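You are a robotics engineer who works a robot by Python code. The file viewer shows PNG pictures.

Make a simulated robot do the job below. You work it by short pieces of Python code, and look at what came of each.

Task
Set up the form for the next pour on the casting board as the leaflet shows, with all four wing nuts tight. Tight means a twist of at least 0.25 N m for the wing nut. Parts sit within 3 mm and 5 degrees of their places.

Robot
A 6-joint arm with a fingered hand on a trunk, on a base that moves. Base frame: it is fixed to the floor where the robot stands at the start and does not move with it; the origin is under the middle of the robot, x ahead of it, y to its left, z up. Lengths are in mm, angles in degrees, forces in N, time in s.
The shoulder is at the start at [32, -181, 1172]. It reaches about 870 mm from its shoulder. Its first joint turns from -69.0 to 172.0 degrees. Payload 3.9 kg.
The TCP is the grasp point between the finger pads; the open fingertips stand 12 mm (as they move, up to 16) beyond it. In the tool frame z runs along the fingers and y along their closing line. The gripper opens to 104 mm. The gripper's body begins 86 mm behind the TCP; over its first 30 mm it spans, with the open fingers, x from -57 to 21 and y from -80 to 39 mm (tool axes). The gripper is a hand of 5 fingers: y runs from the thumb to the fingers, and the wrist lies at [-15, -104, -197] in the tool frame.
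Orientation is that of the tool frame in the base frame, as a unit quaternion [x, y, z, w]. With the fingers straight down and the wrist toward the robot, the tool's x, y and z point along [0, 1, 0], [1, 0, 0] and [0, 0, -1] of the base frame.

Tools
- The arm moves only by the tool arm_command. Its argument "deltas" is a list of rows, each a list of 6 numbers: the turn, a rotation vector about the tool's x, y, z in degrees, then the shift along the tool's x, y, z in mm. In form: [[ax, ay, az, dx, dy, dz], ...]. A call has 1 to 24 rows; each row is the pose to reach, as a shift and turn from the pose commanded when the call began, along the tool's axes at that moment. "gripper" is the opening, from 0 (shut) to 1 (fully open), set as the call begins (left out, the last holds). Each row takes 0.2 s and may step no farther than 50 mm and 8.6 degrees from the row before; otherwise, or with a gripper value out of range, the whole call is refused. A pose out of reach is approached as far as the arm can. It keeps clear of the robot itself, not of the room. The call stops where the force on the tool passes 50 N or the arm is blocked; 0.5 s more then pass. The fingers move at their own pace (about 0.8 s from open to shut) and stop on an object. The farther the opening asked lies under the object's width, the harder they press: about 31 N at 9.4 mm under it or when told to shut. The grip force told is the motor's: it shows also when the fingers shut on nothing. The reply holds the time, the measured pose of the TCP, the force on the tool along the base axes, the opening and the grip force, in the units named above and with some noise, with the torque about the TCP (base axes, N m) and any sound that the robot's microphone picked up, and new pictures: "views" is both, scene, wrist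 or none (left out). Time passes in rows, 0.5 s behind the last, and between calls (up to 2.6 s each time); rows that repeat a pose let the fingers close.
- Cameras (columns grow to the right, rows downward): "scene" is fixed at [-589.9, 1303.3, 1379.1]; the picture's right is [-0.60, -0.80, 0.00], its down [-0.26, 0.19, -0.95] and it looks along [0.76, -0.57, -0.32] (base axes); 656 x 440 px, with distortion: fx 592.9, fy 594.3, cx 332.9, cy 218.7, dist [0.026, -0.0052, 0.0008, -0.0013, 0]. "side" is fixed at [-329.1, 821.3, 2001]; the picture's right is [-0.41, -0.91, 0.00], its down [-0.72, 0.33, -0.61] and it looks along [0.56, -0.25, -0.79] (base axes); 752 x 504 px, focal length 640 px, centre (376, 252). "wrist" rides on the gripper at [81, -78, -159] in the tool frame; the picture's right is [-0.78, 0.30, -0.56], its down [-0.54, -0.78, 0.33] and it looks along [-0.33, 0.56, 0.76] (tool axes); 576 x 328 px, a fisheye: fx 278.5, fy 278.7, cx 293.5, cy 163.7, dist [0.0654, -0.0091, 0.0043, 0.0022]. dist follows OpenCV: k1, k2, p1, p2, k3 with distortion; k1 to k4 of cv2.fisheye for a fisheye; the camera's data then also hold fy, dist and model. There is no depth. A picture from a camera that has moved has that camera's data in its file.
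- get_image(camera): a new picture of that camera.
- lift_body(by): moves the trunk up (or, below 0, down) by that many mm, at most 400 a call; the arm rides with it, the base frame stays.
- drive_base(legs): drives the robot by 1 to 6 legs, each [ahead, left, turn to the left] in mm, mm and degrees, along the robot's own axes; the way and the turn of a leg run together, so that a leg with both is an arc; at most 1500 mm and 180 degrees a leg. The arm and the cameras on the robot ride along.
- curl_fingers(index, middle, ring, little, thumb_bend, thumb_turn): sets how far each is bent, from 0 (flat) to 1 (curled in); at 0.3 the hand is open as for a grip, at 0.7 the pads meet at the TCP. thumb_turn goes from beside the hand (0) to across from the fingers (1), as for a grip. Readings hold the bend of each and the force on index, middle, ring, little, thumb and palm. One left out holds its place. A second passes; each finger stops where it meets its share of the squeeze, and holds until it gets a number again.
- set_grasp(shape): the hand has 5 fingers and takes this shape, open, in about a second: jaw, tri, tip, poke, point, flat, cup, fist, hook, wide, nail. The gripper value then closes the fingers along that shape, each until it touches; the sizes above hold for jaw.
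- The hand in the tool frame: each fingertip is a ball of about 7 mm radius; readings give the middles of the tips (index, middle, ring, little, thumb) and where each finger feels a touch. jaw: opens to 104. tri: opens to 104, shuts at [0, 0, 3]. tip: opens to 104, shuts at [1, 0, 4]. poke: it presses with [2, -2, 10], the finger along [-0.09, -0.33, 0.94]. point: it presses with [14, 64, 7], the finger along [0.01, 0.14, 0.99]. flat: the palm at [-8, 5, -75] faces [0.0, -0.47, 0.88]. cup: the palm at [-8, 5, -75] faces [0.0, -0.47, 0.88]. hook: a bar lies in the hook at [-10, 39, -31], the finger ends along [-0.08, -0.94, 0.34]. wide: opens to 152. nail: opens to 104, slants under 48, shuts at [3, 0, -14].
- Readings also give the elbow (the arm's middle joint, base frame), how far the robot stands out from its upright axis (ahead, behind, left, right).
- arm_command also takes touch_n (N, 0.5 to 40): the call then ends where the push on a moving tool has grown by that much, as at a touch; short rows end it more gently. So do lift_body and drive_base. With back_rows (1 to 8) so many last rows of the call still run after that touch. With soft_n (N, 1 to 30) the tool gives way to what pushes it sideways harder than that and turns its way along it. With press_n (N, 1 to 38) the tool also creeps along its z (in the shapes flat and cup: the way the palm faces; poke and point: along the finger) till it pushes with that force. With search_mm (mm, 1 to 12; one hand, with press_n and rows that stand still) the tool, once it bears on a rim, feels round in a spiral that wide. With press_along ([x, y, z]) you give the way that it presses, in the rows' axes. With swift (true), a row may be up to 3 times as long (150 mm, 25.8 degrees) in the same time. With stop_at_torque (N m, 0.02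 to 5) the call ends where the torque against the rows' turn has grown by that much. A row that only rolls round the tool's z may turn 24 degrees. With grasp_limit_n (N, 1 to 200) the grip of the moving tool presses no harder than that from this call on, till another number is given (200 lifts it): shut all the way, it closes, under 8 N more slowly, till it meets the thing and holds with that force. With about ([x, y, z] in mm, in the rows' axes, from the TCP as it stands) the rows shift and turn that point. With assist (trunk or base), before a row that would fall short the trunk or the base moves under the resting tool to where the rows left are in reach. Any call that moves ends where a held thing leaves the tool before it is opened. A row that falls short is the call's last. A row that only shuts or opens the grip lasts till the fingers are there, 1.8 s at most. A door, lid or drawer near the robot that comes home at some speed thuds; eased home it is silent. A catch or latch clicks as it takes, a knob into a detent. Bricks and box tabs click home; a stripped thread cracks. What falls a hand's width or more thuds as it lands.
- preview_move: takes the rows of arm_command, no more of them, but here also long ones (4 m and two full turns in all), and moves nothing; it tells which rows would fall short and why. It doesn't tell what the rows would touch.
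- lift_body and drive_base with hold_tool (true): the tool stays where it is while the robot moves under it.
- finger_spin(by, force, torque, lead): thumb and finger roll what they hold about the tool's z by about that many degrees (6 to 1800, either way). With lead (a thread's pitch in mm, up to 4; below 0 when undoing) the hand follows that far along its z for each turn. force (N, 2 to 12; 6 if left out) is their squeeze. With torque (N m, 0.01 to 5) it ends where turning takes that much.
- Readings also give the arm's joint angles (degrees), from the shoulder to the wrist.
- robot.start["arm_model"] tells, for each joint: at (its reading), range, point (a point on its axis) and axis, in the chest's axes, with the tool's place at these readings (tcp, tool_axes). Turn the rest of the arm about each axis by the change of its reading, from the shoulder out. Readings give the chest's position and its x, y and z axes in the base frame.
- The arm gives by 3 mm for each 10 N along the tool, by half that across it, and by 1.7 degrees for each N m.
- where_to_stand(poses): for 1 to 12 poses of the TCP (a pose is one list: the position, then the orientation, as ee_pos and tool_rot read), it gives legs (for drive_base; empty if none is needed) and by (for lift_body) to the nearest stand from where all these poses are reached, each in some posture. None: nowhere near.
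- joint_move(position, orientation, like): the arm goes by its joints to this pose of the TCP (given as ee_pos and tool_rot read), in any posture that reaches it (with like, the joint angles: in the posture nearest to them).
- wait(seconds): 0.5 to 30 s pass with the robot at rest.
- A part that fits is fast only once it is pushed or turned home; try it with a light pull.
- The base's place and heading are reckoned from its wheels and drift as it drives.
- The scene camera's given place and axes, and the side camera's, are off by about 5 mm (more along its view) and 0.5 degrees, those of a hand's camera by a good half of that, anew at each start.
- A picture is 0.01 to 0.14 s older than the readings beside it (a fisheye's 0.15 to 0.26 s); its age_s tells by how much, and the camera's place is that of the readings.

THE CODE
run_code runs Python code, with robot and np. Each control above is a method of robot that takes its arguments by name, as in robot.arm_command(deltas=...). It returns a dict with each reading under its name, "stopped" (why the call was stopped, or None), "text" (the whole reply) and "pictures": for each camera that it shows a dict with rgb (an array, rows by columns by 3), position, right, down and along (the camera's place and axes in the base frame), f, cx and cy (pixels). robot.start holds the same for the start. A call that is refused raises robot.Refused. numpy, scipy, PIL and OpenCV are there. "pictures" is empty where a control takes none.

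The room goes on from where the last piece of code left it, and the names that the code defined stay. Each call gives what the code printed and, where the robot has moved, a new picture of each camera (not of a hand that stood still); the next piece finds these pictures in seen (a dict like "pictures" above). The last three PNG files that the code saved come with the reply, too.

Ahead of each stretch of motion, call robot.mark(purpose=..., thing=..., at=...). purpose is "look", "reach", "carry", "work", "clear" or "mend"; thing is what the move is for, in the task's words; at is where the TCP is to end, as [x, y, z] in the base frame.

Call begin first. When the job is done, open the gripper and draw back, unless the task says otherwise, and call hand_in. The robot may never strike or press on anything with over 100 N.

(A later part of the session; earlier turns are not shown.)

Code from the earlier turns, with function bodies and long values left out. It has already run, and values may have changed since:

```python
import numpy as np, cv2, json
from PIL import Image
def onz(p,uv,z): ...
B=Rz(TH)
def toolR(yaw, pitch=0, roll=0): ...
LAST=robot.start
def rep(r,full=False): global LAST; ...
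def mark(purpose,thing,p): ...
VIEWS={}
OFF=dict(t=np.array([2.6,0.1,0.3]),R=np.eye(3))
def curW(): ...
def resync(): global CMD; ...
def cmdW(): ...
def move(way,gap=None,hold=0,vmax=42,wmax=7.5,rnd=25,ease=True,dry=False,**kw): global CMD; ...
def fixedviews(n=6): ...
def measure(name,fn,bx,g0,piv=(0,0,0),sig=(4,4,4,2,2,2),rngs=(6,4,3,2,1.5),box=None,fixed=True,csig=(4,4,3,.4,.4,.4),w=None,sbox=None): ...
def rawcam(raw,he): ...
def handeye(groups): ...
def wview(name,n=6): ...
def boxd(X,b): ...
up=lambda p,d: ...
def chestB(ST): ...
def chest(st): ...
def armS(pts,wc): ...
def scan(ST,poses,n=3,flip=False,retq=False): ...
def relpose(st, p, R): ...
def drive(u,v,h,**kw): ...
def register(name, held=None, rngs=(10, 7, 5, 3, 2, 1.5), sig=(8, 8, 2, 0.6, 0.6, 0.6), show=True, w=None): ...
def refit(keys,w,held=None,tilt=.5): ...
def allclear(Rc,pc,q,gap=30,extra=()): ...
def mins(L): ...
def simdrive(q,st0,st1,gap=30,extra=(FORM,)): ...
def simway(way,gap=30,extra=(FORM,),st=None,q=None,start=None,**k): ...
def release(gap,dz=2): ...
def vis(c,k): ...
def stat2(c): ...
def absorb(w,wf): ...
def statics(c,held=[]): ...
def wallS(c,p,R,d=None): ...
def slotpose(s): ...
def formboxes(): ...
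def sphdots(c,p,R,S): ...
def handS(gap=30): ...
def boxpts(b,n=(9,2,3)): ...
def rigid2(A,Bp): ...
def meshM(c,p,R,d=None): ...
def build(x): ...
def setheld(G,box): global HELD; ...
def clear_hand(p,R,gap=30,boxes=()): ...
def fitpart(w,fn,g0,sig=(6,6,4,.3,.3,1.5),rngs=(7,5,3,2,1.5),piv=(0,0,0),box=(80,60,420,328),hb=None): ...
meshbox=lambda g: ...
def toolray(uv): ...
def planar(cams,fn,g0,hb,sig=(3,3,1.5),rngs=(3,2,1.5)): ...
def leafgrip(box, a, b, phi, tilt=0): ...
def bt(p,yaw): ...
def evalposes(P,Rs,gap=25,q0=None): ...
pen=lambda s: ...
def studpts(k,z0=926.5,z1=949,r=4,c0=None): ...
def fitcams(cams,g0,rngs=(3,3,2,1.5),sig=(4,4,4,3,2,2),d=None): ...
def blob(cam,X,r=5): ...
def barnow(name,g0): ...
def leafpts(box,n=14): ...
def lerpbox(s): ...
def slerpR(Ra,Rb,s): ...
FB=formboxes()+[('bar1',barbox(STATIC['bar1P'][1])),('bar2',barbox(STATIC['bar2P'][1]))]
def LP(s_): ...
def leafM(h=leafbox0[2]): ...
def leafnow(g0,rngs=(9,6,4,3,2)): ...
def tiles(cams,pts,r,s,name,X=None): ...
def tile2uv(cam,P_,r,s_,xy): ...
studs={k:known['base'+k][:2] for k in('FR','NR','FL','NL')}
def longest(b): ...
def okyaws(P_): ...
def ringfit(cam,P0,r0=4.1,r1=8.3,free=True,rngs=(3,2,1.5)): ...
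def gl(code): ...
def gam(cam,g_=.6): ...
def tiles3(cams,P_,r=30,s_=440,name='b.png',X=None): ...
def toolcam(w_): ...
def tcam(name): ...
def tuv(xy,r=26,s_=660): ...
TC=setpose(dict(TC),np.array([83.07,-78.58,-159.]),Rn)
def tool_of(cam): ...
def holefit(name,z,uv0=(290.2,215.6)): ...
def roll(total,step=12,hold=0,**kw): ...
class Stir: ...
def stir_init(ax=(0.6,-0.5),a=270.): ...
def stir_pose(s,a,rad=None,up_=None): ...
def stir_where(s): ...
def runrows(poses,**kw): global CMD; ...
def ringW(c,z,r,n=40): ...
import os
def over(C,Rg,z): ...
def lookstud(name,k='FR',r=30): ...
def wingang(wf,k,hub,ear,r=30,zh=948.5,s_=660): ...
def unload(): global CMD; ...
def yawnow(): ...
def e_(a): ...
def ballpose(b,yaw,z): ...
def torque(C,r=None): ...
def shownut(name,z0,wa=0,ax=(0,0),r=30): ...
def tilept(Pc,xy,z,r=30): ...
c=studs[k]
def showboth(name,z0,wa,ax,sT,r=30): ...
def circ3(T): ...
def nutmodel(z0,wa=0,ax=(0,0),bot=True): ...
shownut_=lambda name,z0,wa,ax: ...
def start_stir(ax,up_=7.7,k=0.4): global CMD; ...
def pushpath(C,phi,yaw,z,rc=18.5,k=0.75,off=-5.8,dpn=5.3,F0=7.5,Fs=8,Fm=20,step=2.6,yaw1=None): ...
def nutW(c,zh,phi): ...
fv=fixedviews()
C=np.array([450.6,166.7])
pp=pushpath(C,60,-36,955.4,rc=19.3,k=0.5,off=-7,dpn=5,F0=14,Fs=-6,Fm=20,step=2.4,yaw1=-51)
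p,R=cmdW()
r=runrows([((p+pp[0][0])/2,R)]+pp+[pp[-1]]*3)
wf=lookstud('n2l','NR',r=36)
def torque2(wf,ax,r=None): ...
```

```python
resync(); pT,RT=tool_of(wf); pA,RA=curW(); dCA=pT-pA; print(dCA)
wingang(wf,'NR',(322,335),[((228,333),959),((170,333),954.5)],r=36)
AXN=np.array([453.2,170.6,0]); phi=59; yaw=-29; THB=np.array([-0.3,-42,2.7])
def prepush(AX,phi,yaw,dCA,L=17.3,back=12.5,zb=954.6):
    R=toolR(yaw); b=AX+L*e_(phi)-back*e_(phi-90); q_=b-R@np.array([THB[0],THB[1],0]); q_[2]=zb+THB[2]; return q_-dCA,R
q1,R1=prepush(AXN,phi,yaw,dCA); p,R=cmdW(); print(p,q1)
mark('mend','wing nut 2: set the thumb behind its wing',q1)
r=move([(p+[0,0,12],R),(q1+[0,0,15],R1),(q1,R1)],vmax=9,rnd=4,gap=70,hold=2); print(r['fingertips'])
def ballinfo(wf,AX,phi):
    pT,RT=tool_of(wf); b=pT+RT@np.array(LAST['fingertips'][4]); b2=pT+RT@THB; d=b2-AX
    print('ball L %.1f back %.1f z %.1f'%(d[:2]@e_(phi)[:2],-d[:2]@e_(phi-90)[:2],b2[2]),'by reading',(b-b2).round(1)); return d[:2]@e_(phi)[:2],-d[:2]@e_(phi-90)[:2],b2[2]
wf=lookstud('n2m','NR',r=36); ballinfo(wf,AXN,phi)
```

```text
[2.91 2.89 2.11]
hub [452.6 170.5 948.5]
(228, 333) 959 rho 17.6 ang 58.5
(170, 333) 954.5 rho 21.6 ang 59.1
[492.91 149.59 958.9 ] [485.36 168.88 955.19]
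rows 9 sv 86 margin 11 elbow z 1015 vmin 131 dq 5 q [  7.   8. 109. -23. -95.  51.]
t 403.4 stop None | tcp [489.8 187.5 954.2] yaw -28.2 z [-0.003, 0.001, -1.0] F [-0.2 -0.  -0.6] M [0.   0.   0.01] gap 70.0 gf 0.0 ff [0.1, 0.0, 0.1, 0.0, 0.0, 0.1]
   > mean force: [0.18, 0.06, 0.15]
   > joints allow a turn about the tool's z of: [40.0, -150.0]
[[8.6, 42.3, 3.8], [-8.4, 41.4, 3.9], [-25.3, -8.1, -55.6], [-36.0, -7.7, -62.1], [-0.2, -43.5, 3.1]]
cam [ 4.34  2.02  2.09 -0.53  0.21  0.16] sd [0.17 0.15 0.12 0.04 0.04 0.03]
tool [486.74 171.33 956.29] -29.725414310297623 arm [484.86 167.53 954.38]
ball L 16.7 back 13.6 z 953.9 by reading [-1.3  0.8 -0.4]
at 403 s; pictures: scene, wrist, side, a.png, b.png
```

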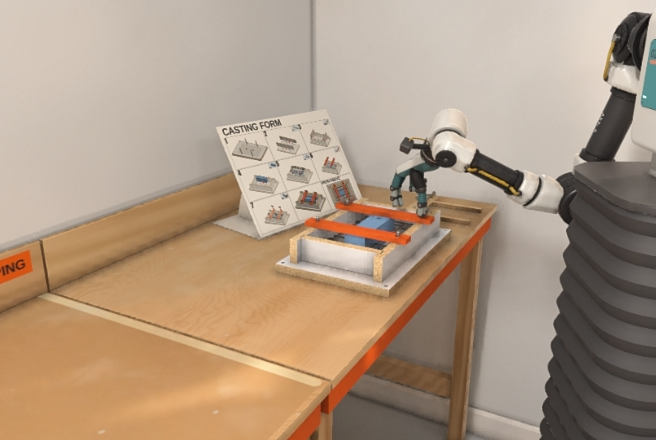

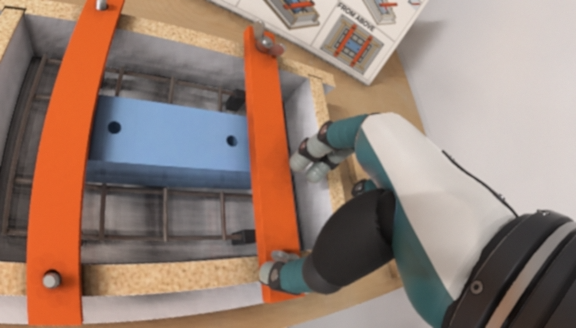

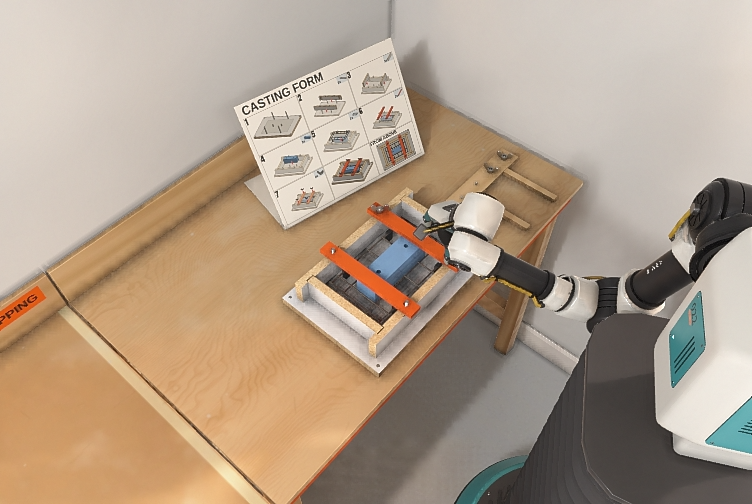

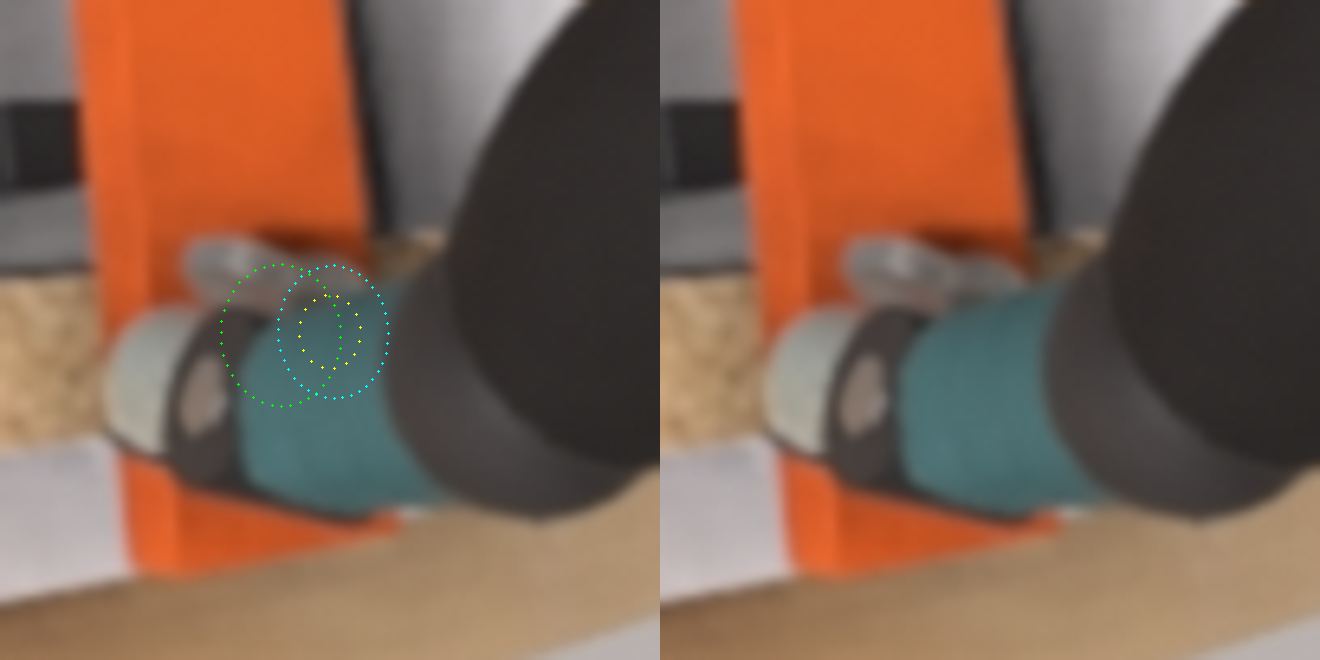

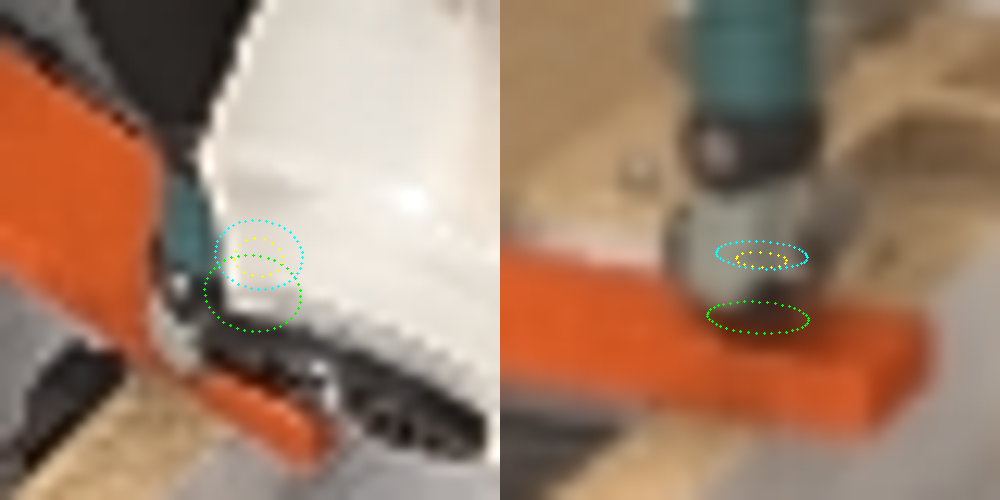

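```python
mark('work','wing nut 2: tighten by its wing',curW()[0])
r=rep(robot.arm_command(deltas=[[0]*6]*12,gripper=8/104,grasp_limit_n=27)); print(r['fingertips'])
r=rep(robot.wait(seconds=0.6)); print(r['fingertips'])
wf=lookstud('n2n','NR',r=36); torque2(wf,(452.9,170.5))
```

```text
t 411.1 stop None | tcp [484.3 190.4 954.2] yaw -28.3 z [-0.01, 0.005, -1.0] F [-14.5   8.7   0.7] M [ 0.02  0.08 -0.01] gap 13.6 gf 19.3 ff [0.1, 0.0, 0.0, 0.1, 17.2, 0.1]
   > mean force: [-15.21, 1.3, 0.31]
   > touch: [-, -, -, -, [0.7, -23.4, 3.6]]
   > joints allow a turn about the tool's z of: [40.0, -150.0]
[[6.1, -0.1, -1.0], [-10.8, 0.8, -1.4], [-25.3, -4.2, -65.5], [-37.2, -6.0, -70.7], [1.0, -27.0, 2.9]]
t 411.7 stop None | tcp [484.1 190.4 954.2] yaw -28.3 z [-0.01, 0.005, -1.0] F [-13.9   9.2  -0.3] M [0.06 0.02 0.  ] gap 13.6 gf 18.0 ff [0.1, 0.0, 0.0, 0.0, 16.8, 0.0]
   > mean force: [-16.87, 1.73, 0.25]
   > touch: [-, -, -, -, [-0.2, -22.8, 2.3]]
[[6.1, -0.1, -1.0], [-10.8, 0.8, -1.4], [-25.3, -4.2, -65.5], [-37.2, -6.0, -70.7], [1.0, -27.0, 2.9]]
cam [ 3.66  4.64  2.28 -0.47  0.22  0.31] sd [0.17 0.15 0.14 0.04 0.04 0.04]
tool [480.38 174.28 955.67] -29.766672733883134 arm [479.28 170.47 954.38]
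camera-based torque: by sensor 0.300 | by touch 0.283 (rho 16.7 ang 63 z 953.7) | by ball 0.301 (rho 18.6 ang 76 z 953.2)
at 412 s; pictures: scene, wrist, side, a.png, b.png
```

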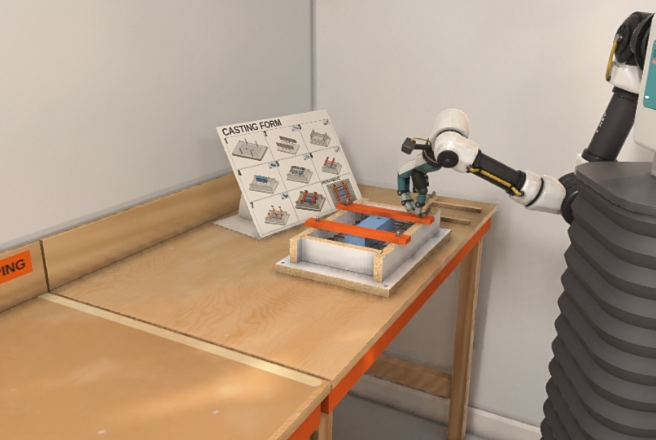

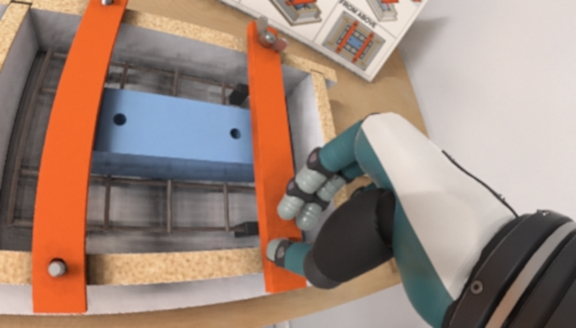

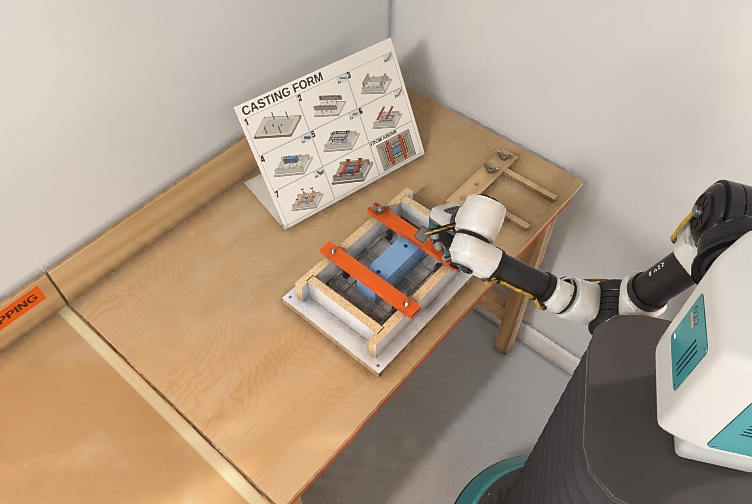

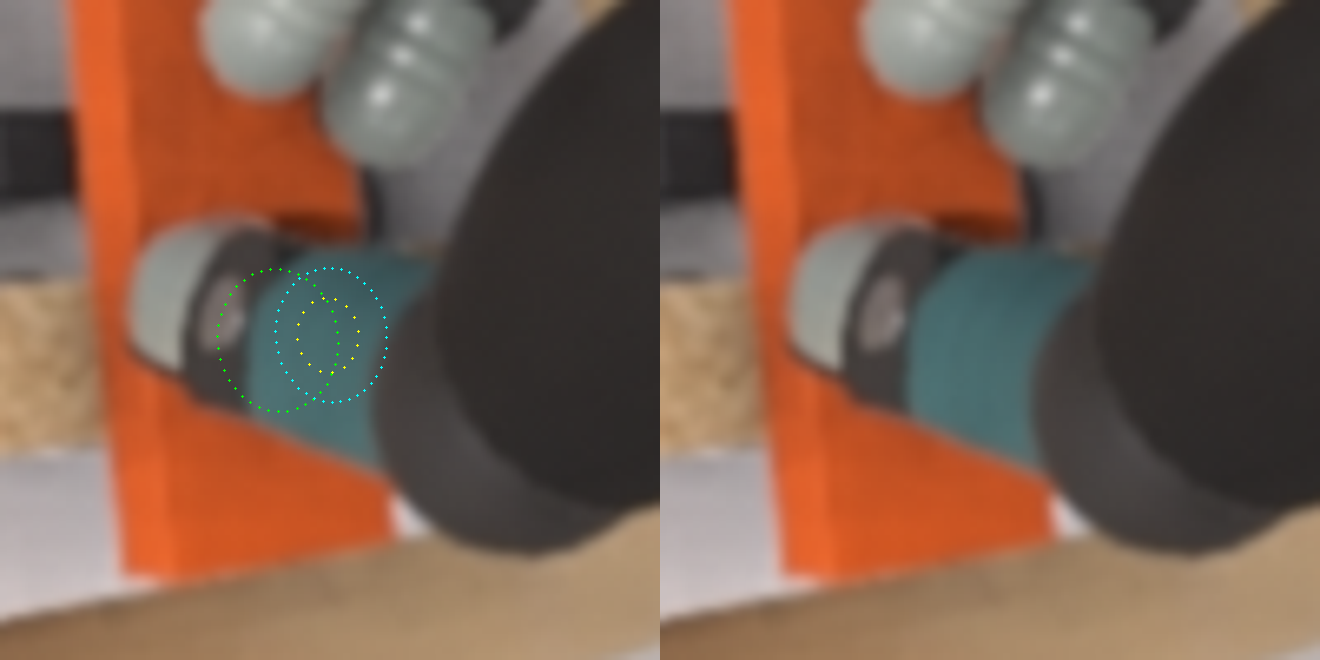

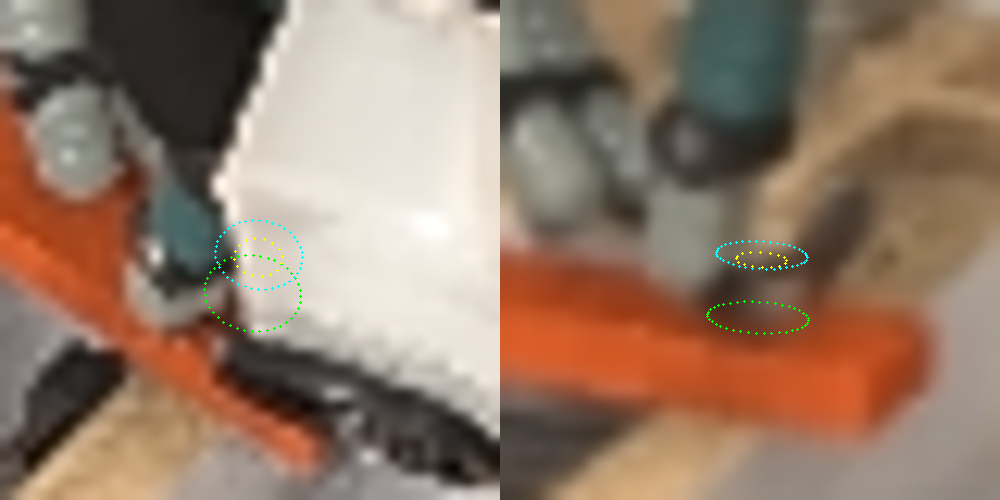

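```python
p,R=cmdW(); d=e_(-40)
r=runrows([(p+d*s,R) for s in (1.5,3,4.5,6,7,7,7,7)],gripper=0,grasp_limit_n=23); print(r['fingertips'])
r=rep(robot.wait(seconds=0.6)); print(r['fingertips'])
wf=lookstud('n2o','NR',r=36); torque2(wf,(452.9,170.5))
```

```text
rows 8 sv 88 margin 20 elbow z 1016 vmin 124 dq 1 q [  8.  10. 108. -20. -95.  52.]
t 413.4 stop None | tcp [486.3 188.8 954.3] yaw -28.2 z [-0.013, 0.006, -1.0] F [-20.8  13.4  -0.3] M [ 0.04  0.   -0.01] gap 13.4 gf 23.2 ff [0.1, 0.0, 0.0, 0.1, 24.1, 0.1]
   > mean force: [-24.08, 2.77, 0.0]
   > touch: [-, -, -, -, [0.0, -25.1, 3.2]]
   > joints allow a turn about the tool's z of: [40.0, -150.0]
[[6.1, -2.6, -1.8], [-10.2, -2.4, -3.4], [-25.3, -4.2, -65.5], [-37.2, -6.0, -70.7], [0.7, -29.7, 3.6]]
t 414.1 stop None | tcp [486.3 188.7 954.3] yaw -28.2 z [-0.013, 0.006, -1.0] F [-20.1  13.3  -0.2] M [ 0.    0.05 -0.02] gap 13.4 gf 22.8 ff [0.1, 0.0, 0.0, 0.1, 24.1, 0.0]
   > mean force: [-24.51, 2.72, -0.98]
   > touch: [-, -, -, -, [-0.4, -25.0, 3.2]]
[[6.1, -2.6, -1.8], [-10.2, -2.4, -3.4], [-25.3, -4.2, -65.5], [-37.2, -6.0, -70.7], [0.7, -29.7, 3.6]]
cam [ 5.09  3.94  2.45 -0.48  0.29  0.3 ] sd [0.18 0.15 0.14 0.04 0.04 0.03]
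tool [484.35 172.35 956.15] -29.786824119402045 arm [481.45 168.75 954.48]
camera-based torque: by sensor 0.433 | by touch 0.416 (rho 16.9 ang 56 z 953.4) | by ball 0.438 (rho 18.2 ang 71 z 953.1)
at 418 s; pictures: scene, wrist, side, a.png, b.png
```

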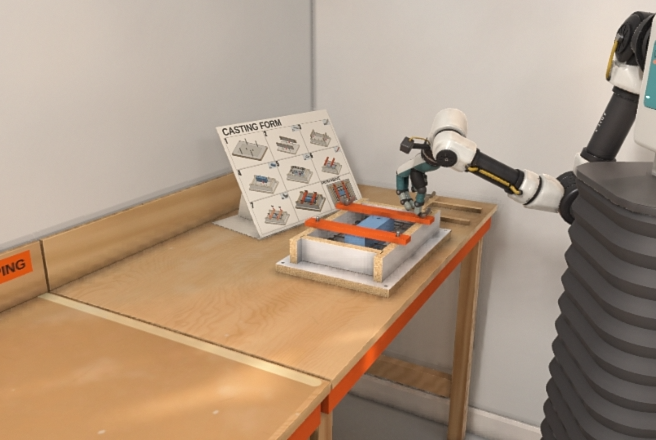

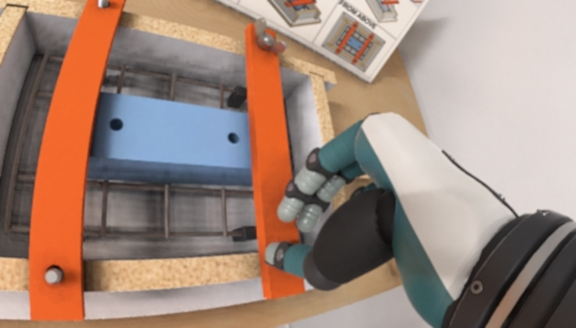

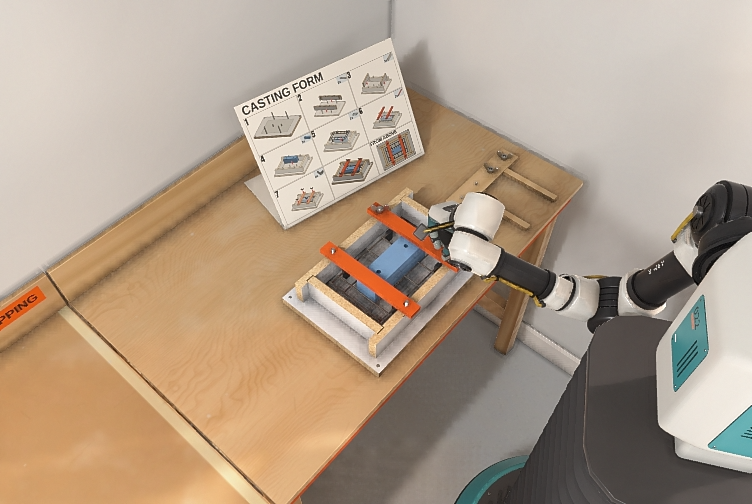

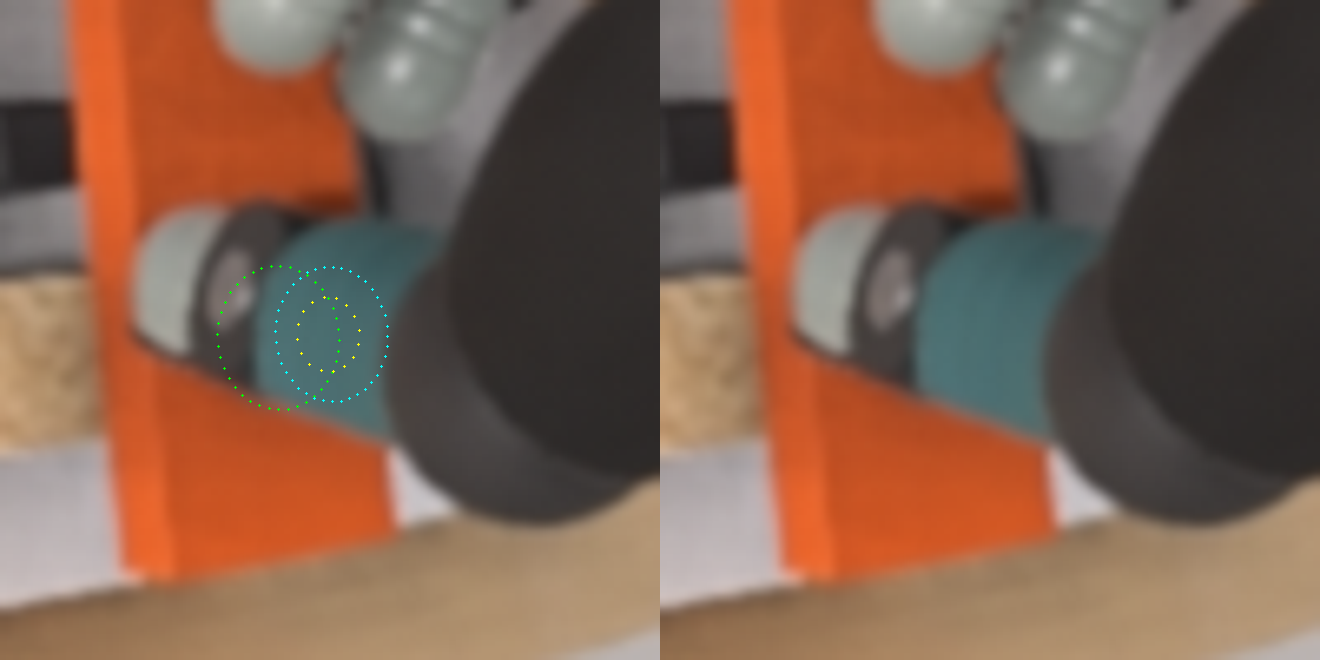

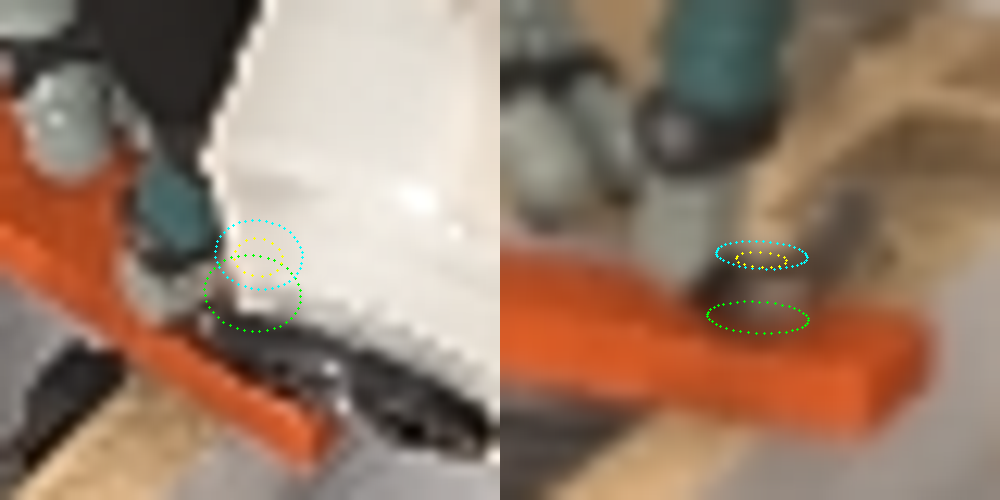

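```python
p,R=cmdW(); AX1=np.array([652.2,170.3,0]); phi=39; yaw=-49; THB=np.array([-0.3,-42.5,2.9])
q1,R1=prepush(AX1,phi,yaw,np.array([2.9,1.7,1.3]),L=17.8,back=13,zb=954.3)
way=[(p+8*e_(150)+[0,0,1],R),(p+8*e_(150)+[0,0,24],R),(q1+[0,0,24],R1),(q1,R1)]
print(simway(way,70,extra=FB)[0])
mark('clear','wing nut 2',way[1][0])
r=move(way[:2],gap=70,vmax=9,rnd=4,grasp_limit_n=200)
mark('reach','wing nut 1: tighten it again after its neighbour',q1)
r=move(way[2:3]+[(q1+[0,0,12],R1),(q1+[0,0,5],R1)],rnd=14); r=move([(q1,R1)],vmax=3,ease=False,hold=1,touch_n=3) if False else move([(q1,R1)],vmax=5,ease=False,hold=1)
wf=lookstud('n1m','FR',r=36); ballinfo(wf,AX1,phi)
fv=fixedviews(); tiles3([wf,fv[0],fv[1]],np.array([*studs['FR'],950.]),34,460,'b.png',nutW(AX1,948.6,phi))
```

```text
{'leaf': 102, 'room': 418, 'table': 89, 'far': 21, 'near': 24, 'eR': 31, 'eL': 183, 'coreP': 22, 'sFL': 110, 'sFR': 9, 'sNL': 116, 'sNR': 9, 'bar1': 101, 'bar2': 9, 'armroom': 376, 'arm': 102, 'sv': 61, 'mg': 17, 'err': 0}
rows 5 sv 83 margin 16 elbow z 1017 vmin 126 dq 1 q [  9.   9. 112. -21. -99.  50.]
t 419.3 stop None | tcp [488.7 188.1 977.6] yaw -28.2 z [-0.001, 0.004, -1.0] F [-0.2  0.9 -1.1] M [-0.02  0.01  0.03] gap 69.7 gf 0.0 ff [0.1, 0.0, 0.0, 0.1, 0.0, 0.0]
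   > joints allow a turn about the tool's z of: [40.0, -150.0]
rows 7 sv 65 margin 16 elbow z 1023 vmin 136 dq 16 q [ 46.  13.  46. -26. -80.  70.]
t 421.8 stop None | tcp [689.6 180.2 961.9] yaw -48.3 z [0.0, -0.002, -1.0] F [-0.5  0.2  0. ] M [ 0.01 -0.02  0.  ] gap 69.3 gf 0.1 ff [0.0, 0.0, 0.0, 0.0, 0.0, 0.0]
   > joints allow a turn about the tool's z of: [20.0, -110.0]
rows 2 sv 66 margin 36 elbow z 1132 vmin 197 dq 1 q [ 46.  13.  47. -26. -79.  70.]
t 422.4 stop None | tcp [690.1 179.4 956.1] yaw -48.3 z [0.0, -0.002, -1.0] F [ 0.1  1.5 -0.3] M [-0.    0.07 -0.01] gap 69.4 gf 0.1 ff [0.0, 0.1, 0.0, 0.0, 0.6, 0.0]
   > touch: [-, -, -, -, [0.0, -35.9, 2.8]]
   > joints allow a turn about the tool's z of: [20.0, -110.0]
cam [ 4.43 -3.6  -1.66 -0.61  0.26  0.09] sd [0.73 0.65 0.9  0.21 0.18 0.08]
tool [686.11 154.25 956.21] -49.8970629783626 arm [684.98 155.71 956.44]
ball L 15.1 back 8.7 z 953.5 by reading [ 0.1 -0.  -0.3]
at 422 s; pictures: scene, wrist, side, a.png, b.png
```

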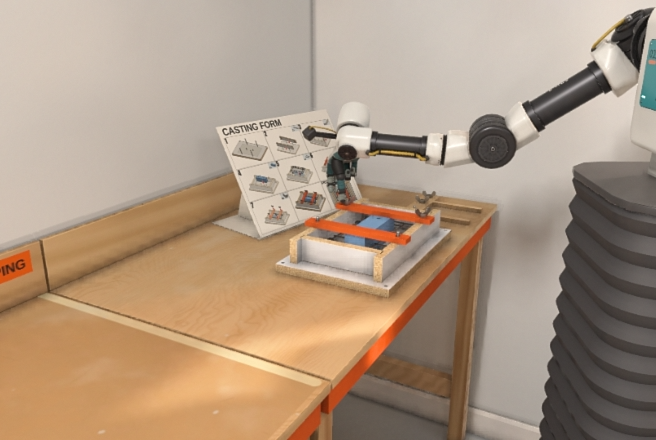

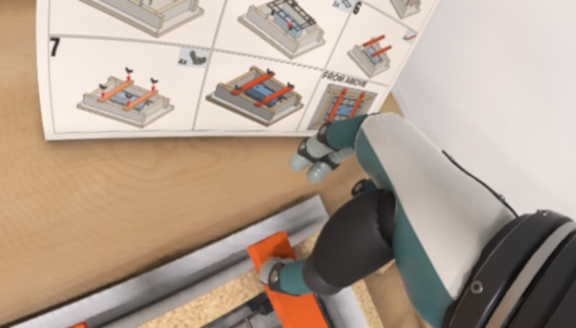

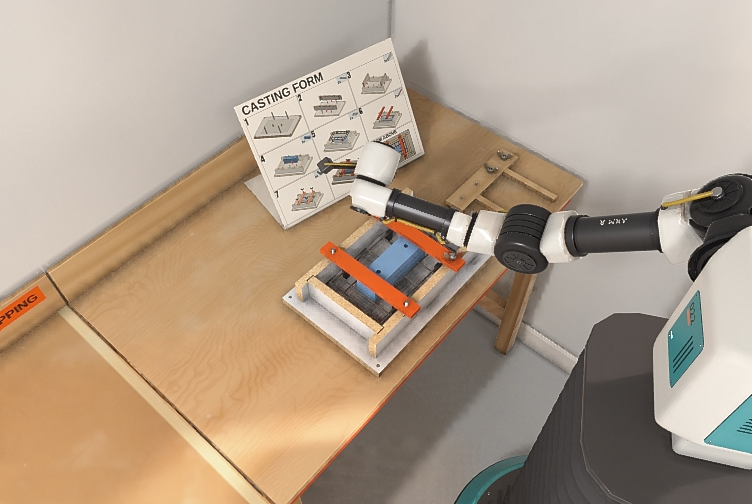

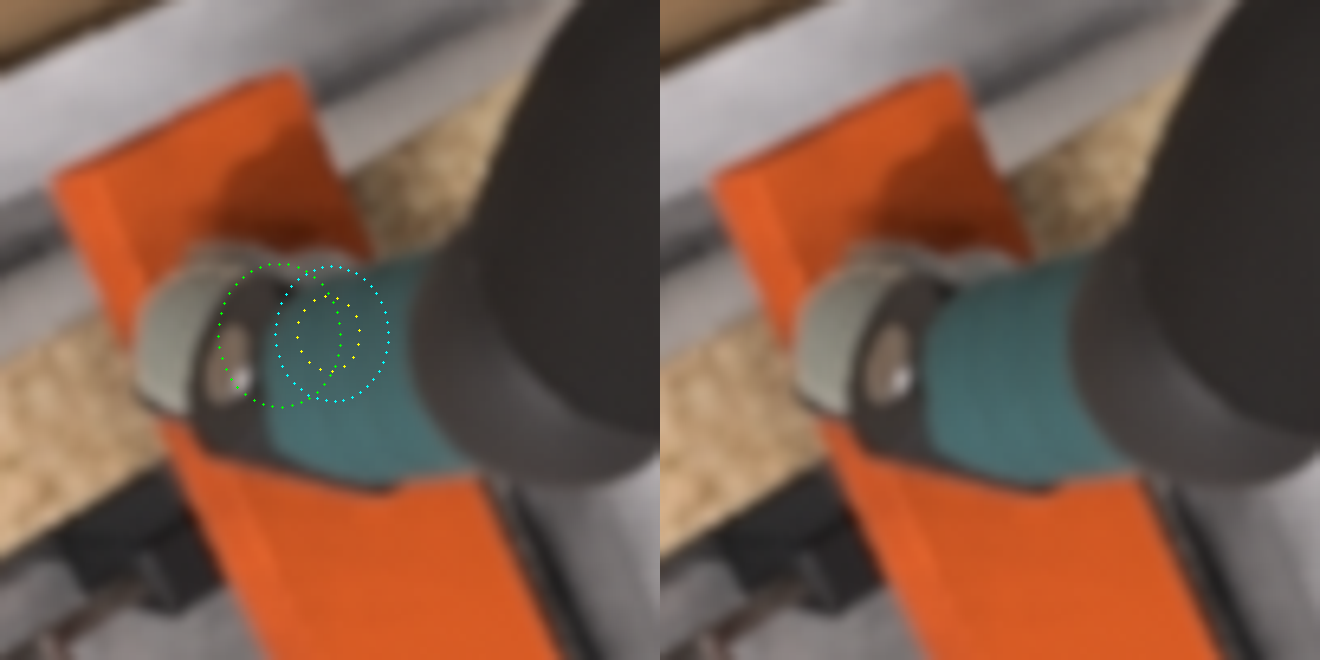

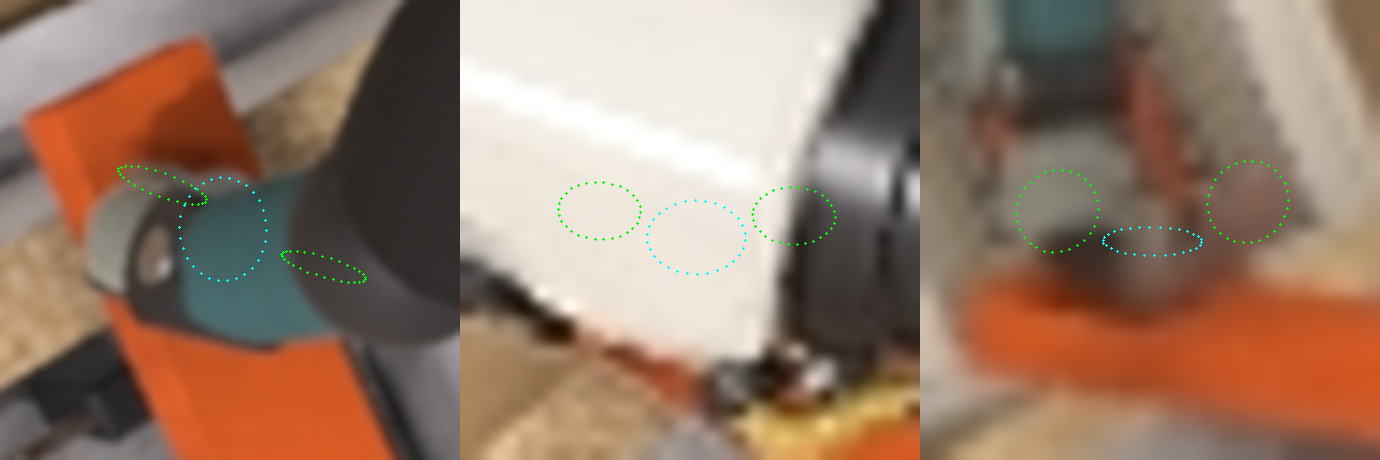

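```python
def ballring(cam,b,r=7):
    d=b-cam['position']; d/=np.linalg.norm(d); a=np.cross(d,[0,0,1]); a/=np.linalg.norm(a); b_=np.cross(d,a); t=np.arange(30)*2*np.pi/30
    return b+r*(np.outer(np.cos(t),a)+np.outer(np.sin(t),b_))
pT,RT=tool_of(wf); b=pT+RT@THB; print(b)
X=nutW(AX1,948.6,phi)+[(ballring(fv[1],b),(255,255,0)),(ballring(fv[1],pT+RT@np.array(LAST['fingertips'][0])),(255,0,255))]
tiles([fv[1]],[np.array([*studs['FR'],955.])],45,700,'t.png',X); a=np.array(Image.open('t.png')); tiles([fv[1]],[np.array([*studs['FR'],955.])],45,700,'t.png'); b_=np.array(Image.open('t.png')); os.remove('t.png')
Image.fromarray(np.hstack([a,(255*(b_/255.)**.7).astype(np.uint8)])).save('a.png')
tiles([wf],[np.array([*studs['FR'],955.])],30,700,'b.png',nutW(AX1,948.6,phi)+[(ballring(wf,b),(255,255,0))])
```

```text
[658.48 186.55 953.46]
at 422 s; pictures: a.png, b.png
```

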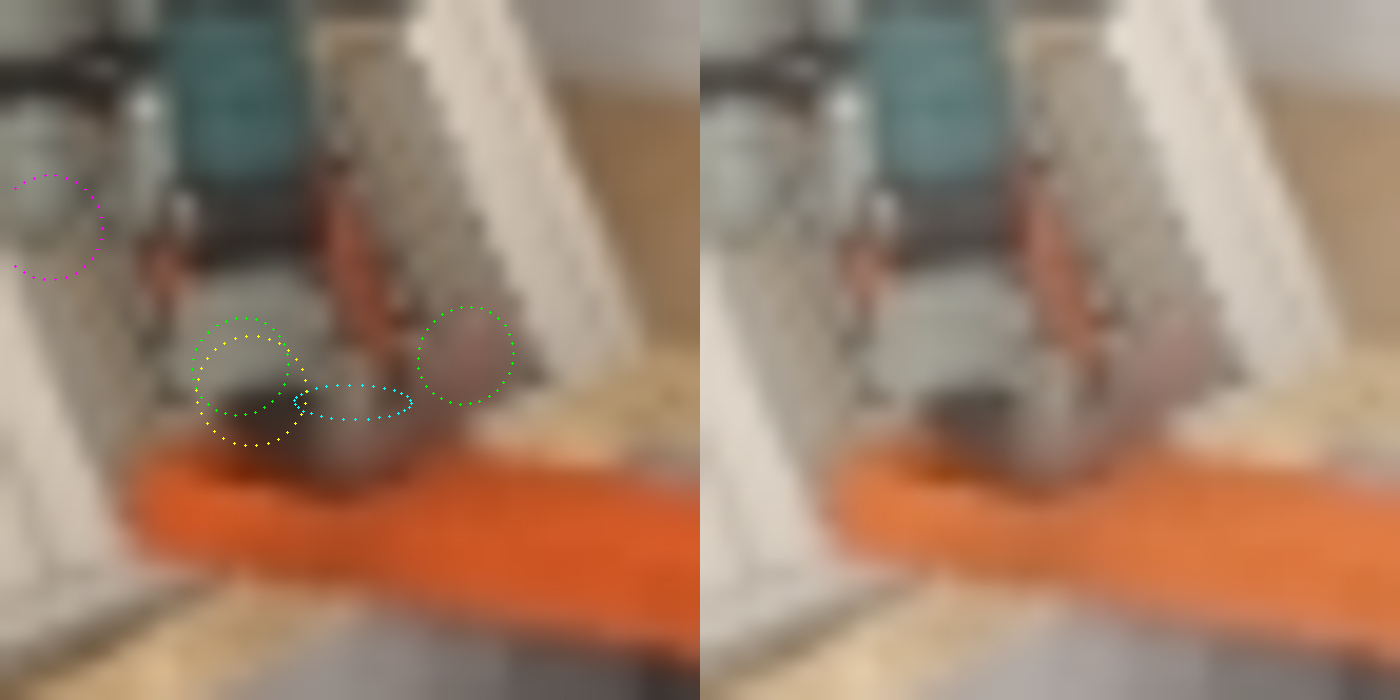

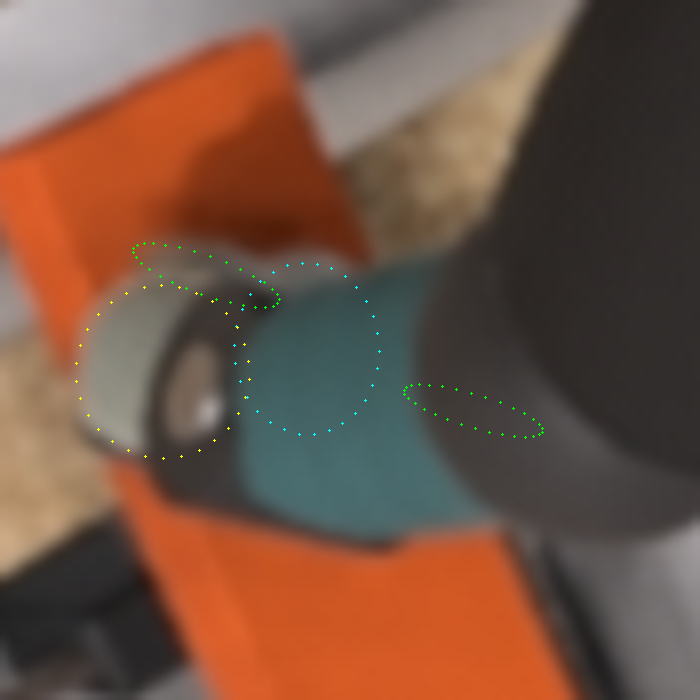

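```python
p,R=cmdW(); p2=p+2.5*e_(39)-2*e_(-51)+[0,0,-1.2]
mark('work','wing nut 1: tighten by its wing',p2)
r=runrows([(p2,R)]*2)
wf,_=measure('n1n',None,None,None); L_,bk,zb=ballinfo(wf,AX1,phi); assert 16<L_<19.3
r=rep(robot.arm_command(deltas=[[0]*6]*10,gripper=0,grasp_limit_n=24)); print(r['fingertips'])
r=rep(robot.wait(seconds=0.6)); print(r['fingertips'])
wf=lookstud('n1o','FR',r=36); torque2(wf,AX1[:2]); torque([649.3,168.6])
```

```text
rows 2 sv 65 margin 35 elbow z 1133 vmin 199 dq 1 q [ 46.  12.  46. -26. -79.  71.]
t 423.3 stop None | tcp [690.2 183.6 955.1] yaw -48.3 z [0.0, -0.002, -1.0] F [ 0.1  0.6 -0.2] M [-0.01  0.   -0.04] gap 71.3 gf 0.0 ff [0.1, 0.1, 0.0, 0.0, 0.1, 0.0]
   > joints allow a turn about the tool's z of: [20.0, -110.0]
cam [ 5.81 -4.41 -2.38 -0.96  0.21  0.09] sd [0.59 0.63 0.76 0.17 0.16 0.07]
ball L 17.7 back 10.5 z 950.2 by reading [ 0.1 -0.  -0.3]
t 428.8 stop None | tcp [690.3 183.6 955.1] yaw -48.3 z [0.0, -0.002, -1.0] F [-0.6 -0.3  0. ] M [ 0.01  0.   -0.01] gap 0.0 gf 23.8 ff [0.1, 0.0, 0.1, 0.0, 0.0, 0.0]
   > mean force: [-0.54, 0.21, 0.0]
   > joints allow a turn about the tool's z of: [20.0, -110.0]
[[6.8, -0.3, 2.8], [-10.1, -7.5, -3.2], [-25.1, -4.8, -65.2], [-37.5, -6.1, -70.4], [-0.7, 5.2, -1.2]]
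t 429.4 stop None | tcp [690.3 183.6 955.1] yaw -48.3 z [0.0, -0.002, -1.0] F [0.3 0.3 0. ] M [ 0.01 -0.    0.  ] gap 0.0 gf 24.0 ff [0.1, 0.0, 0.0, 0.0, 0.0, 0.1]
   > mean force: [-0.1, 0.05, -0.04]
[[8.3, -0.7, 2.3], [-9.9, -7.2, -1.4], [-25.6, -3.7, -64.9], [-37.5, -6.1, -70.4], [-0.8, 6.1, -2.7]]
cam [ 7.11 -0.09 -1.73 -0.94  0.58 -0.16] sd [0.61 0.5  0.76 0.19 0.16 0.06]
tool [687.74 160.61 954.12] -49.864983824622634 arm [685.25 159.91 955.44]
camera-based torque: by sensor 0.002 | by ball 0.002 (rho 41.7 ang -21 z 956.8)
F [-0.1  0.1 -0. ] torque by sensor 0.003 by thumb lever 0.003 thumb rho 41.7 ang -19.4 z 958.2 thumb in tool [-0.8, 6.1, -2.7]
at 429 s; pictures: scene, wrist, side, a.png, b.png
```

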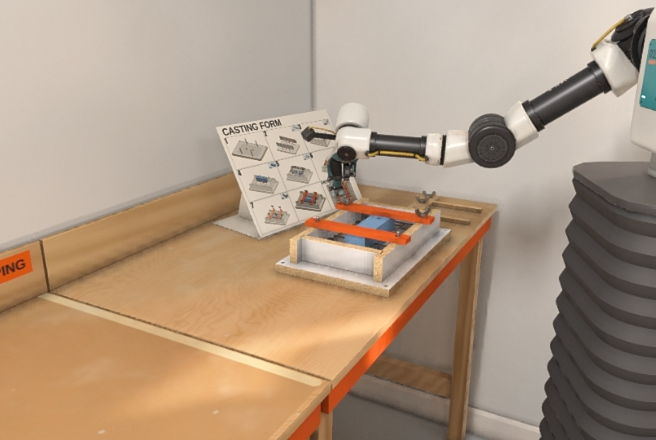

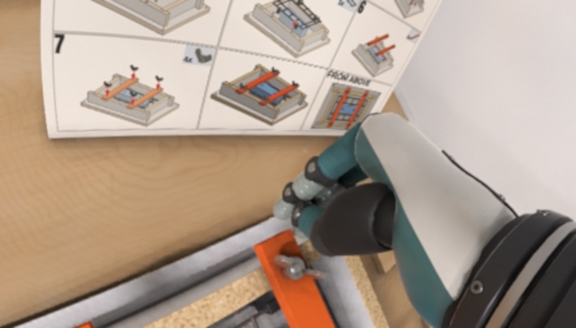

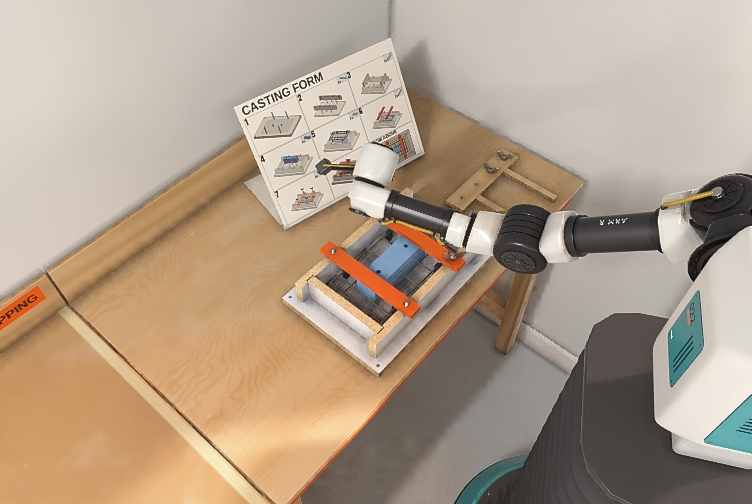

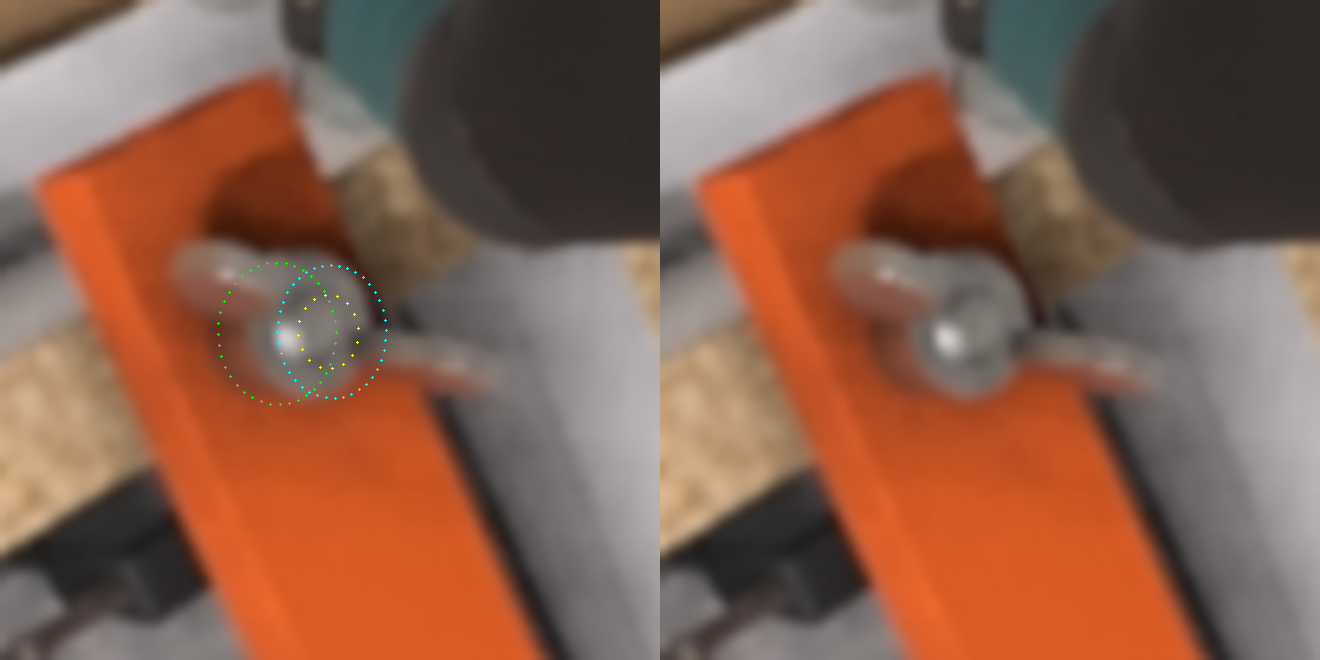

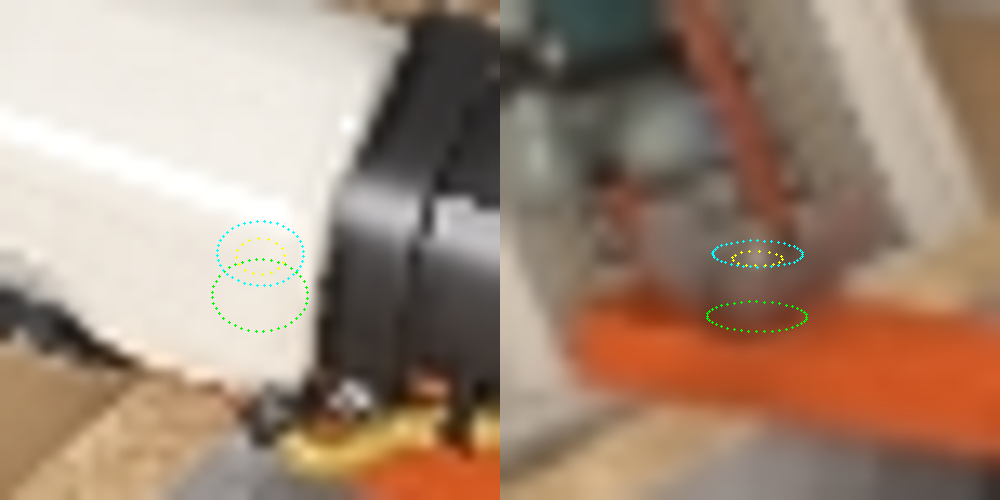

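```python
Pc=np.array([*studs['FR'],950.]); uv=tile2uv(wf,Pc,36,660,(311,322))
for z in (6,7.5,8.8,10): print(z,onz(TC,uv,z))
hT=onz(TC,uv,8.5); shownut('n1o',8.5,1,hT[:2],r=34)
pT,RT=tool_of(wf); fv=fixedviews(); print(pT)
X=nutW(AX1,948.6,39)+[(ballring(fv[1],pT+RT@np.array(LAST['fingertips'][i])),col) for i,col in ((4,(255,255,0)),(0,(255,0,255)),(1,(0,0,255)))]
Pq=np.array([670,165,955.]); tiles([fv[1]],[Pq],45,700,'t.png',X); a=np.array(Image.open('t.png')); tiles([fv[1]],[Pq],45,700,'t.png'); b_=np.array(Image.open('t.png')); os.remove('t.png')
Image.fromarray(np.hstack([a,(255*(b_/255.)**.7).astype(np.uint8)])).save('a.png')
```

```text
6 [-19.28 -30.35   6.  ]
7.5 [-20.21 -29.91   7.5 ]
8.8 [-21.01 -29.53   8.8 ]
10 [-21.76 -29.18  10.  ]
[687.74 160.61 954.12]
at 429 s; pictures: b.png, a.png
```

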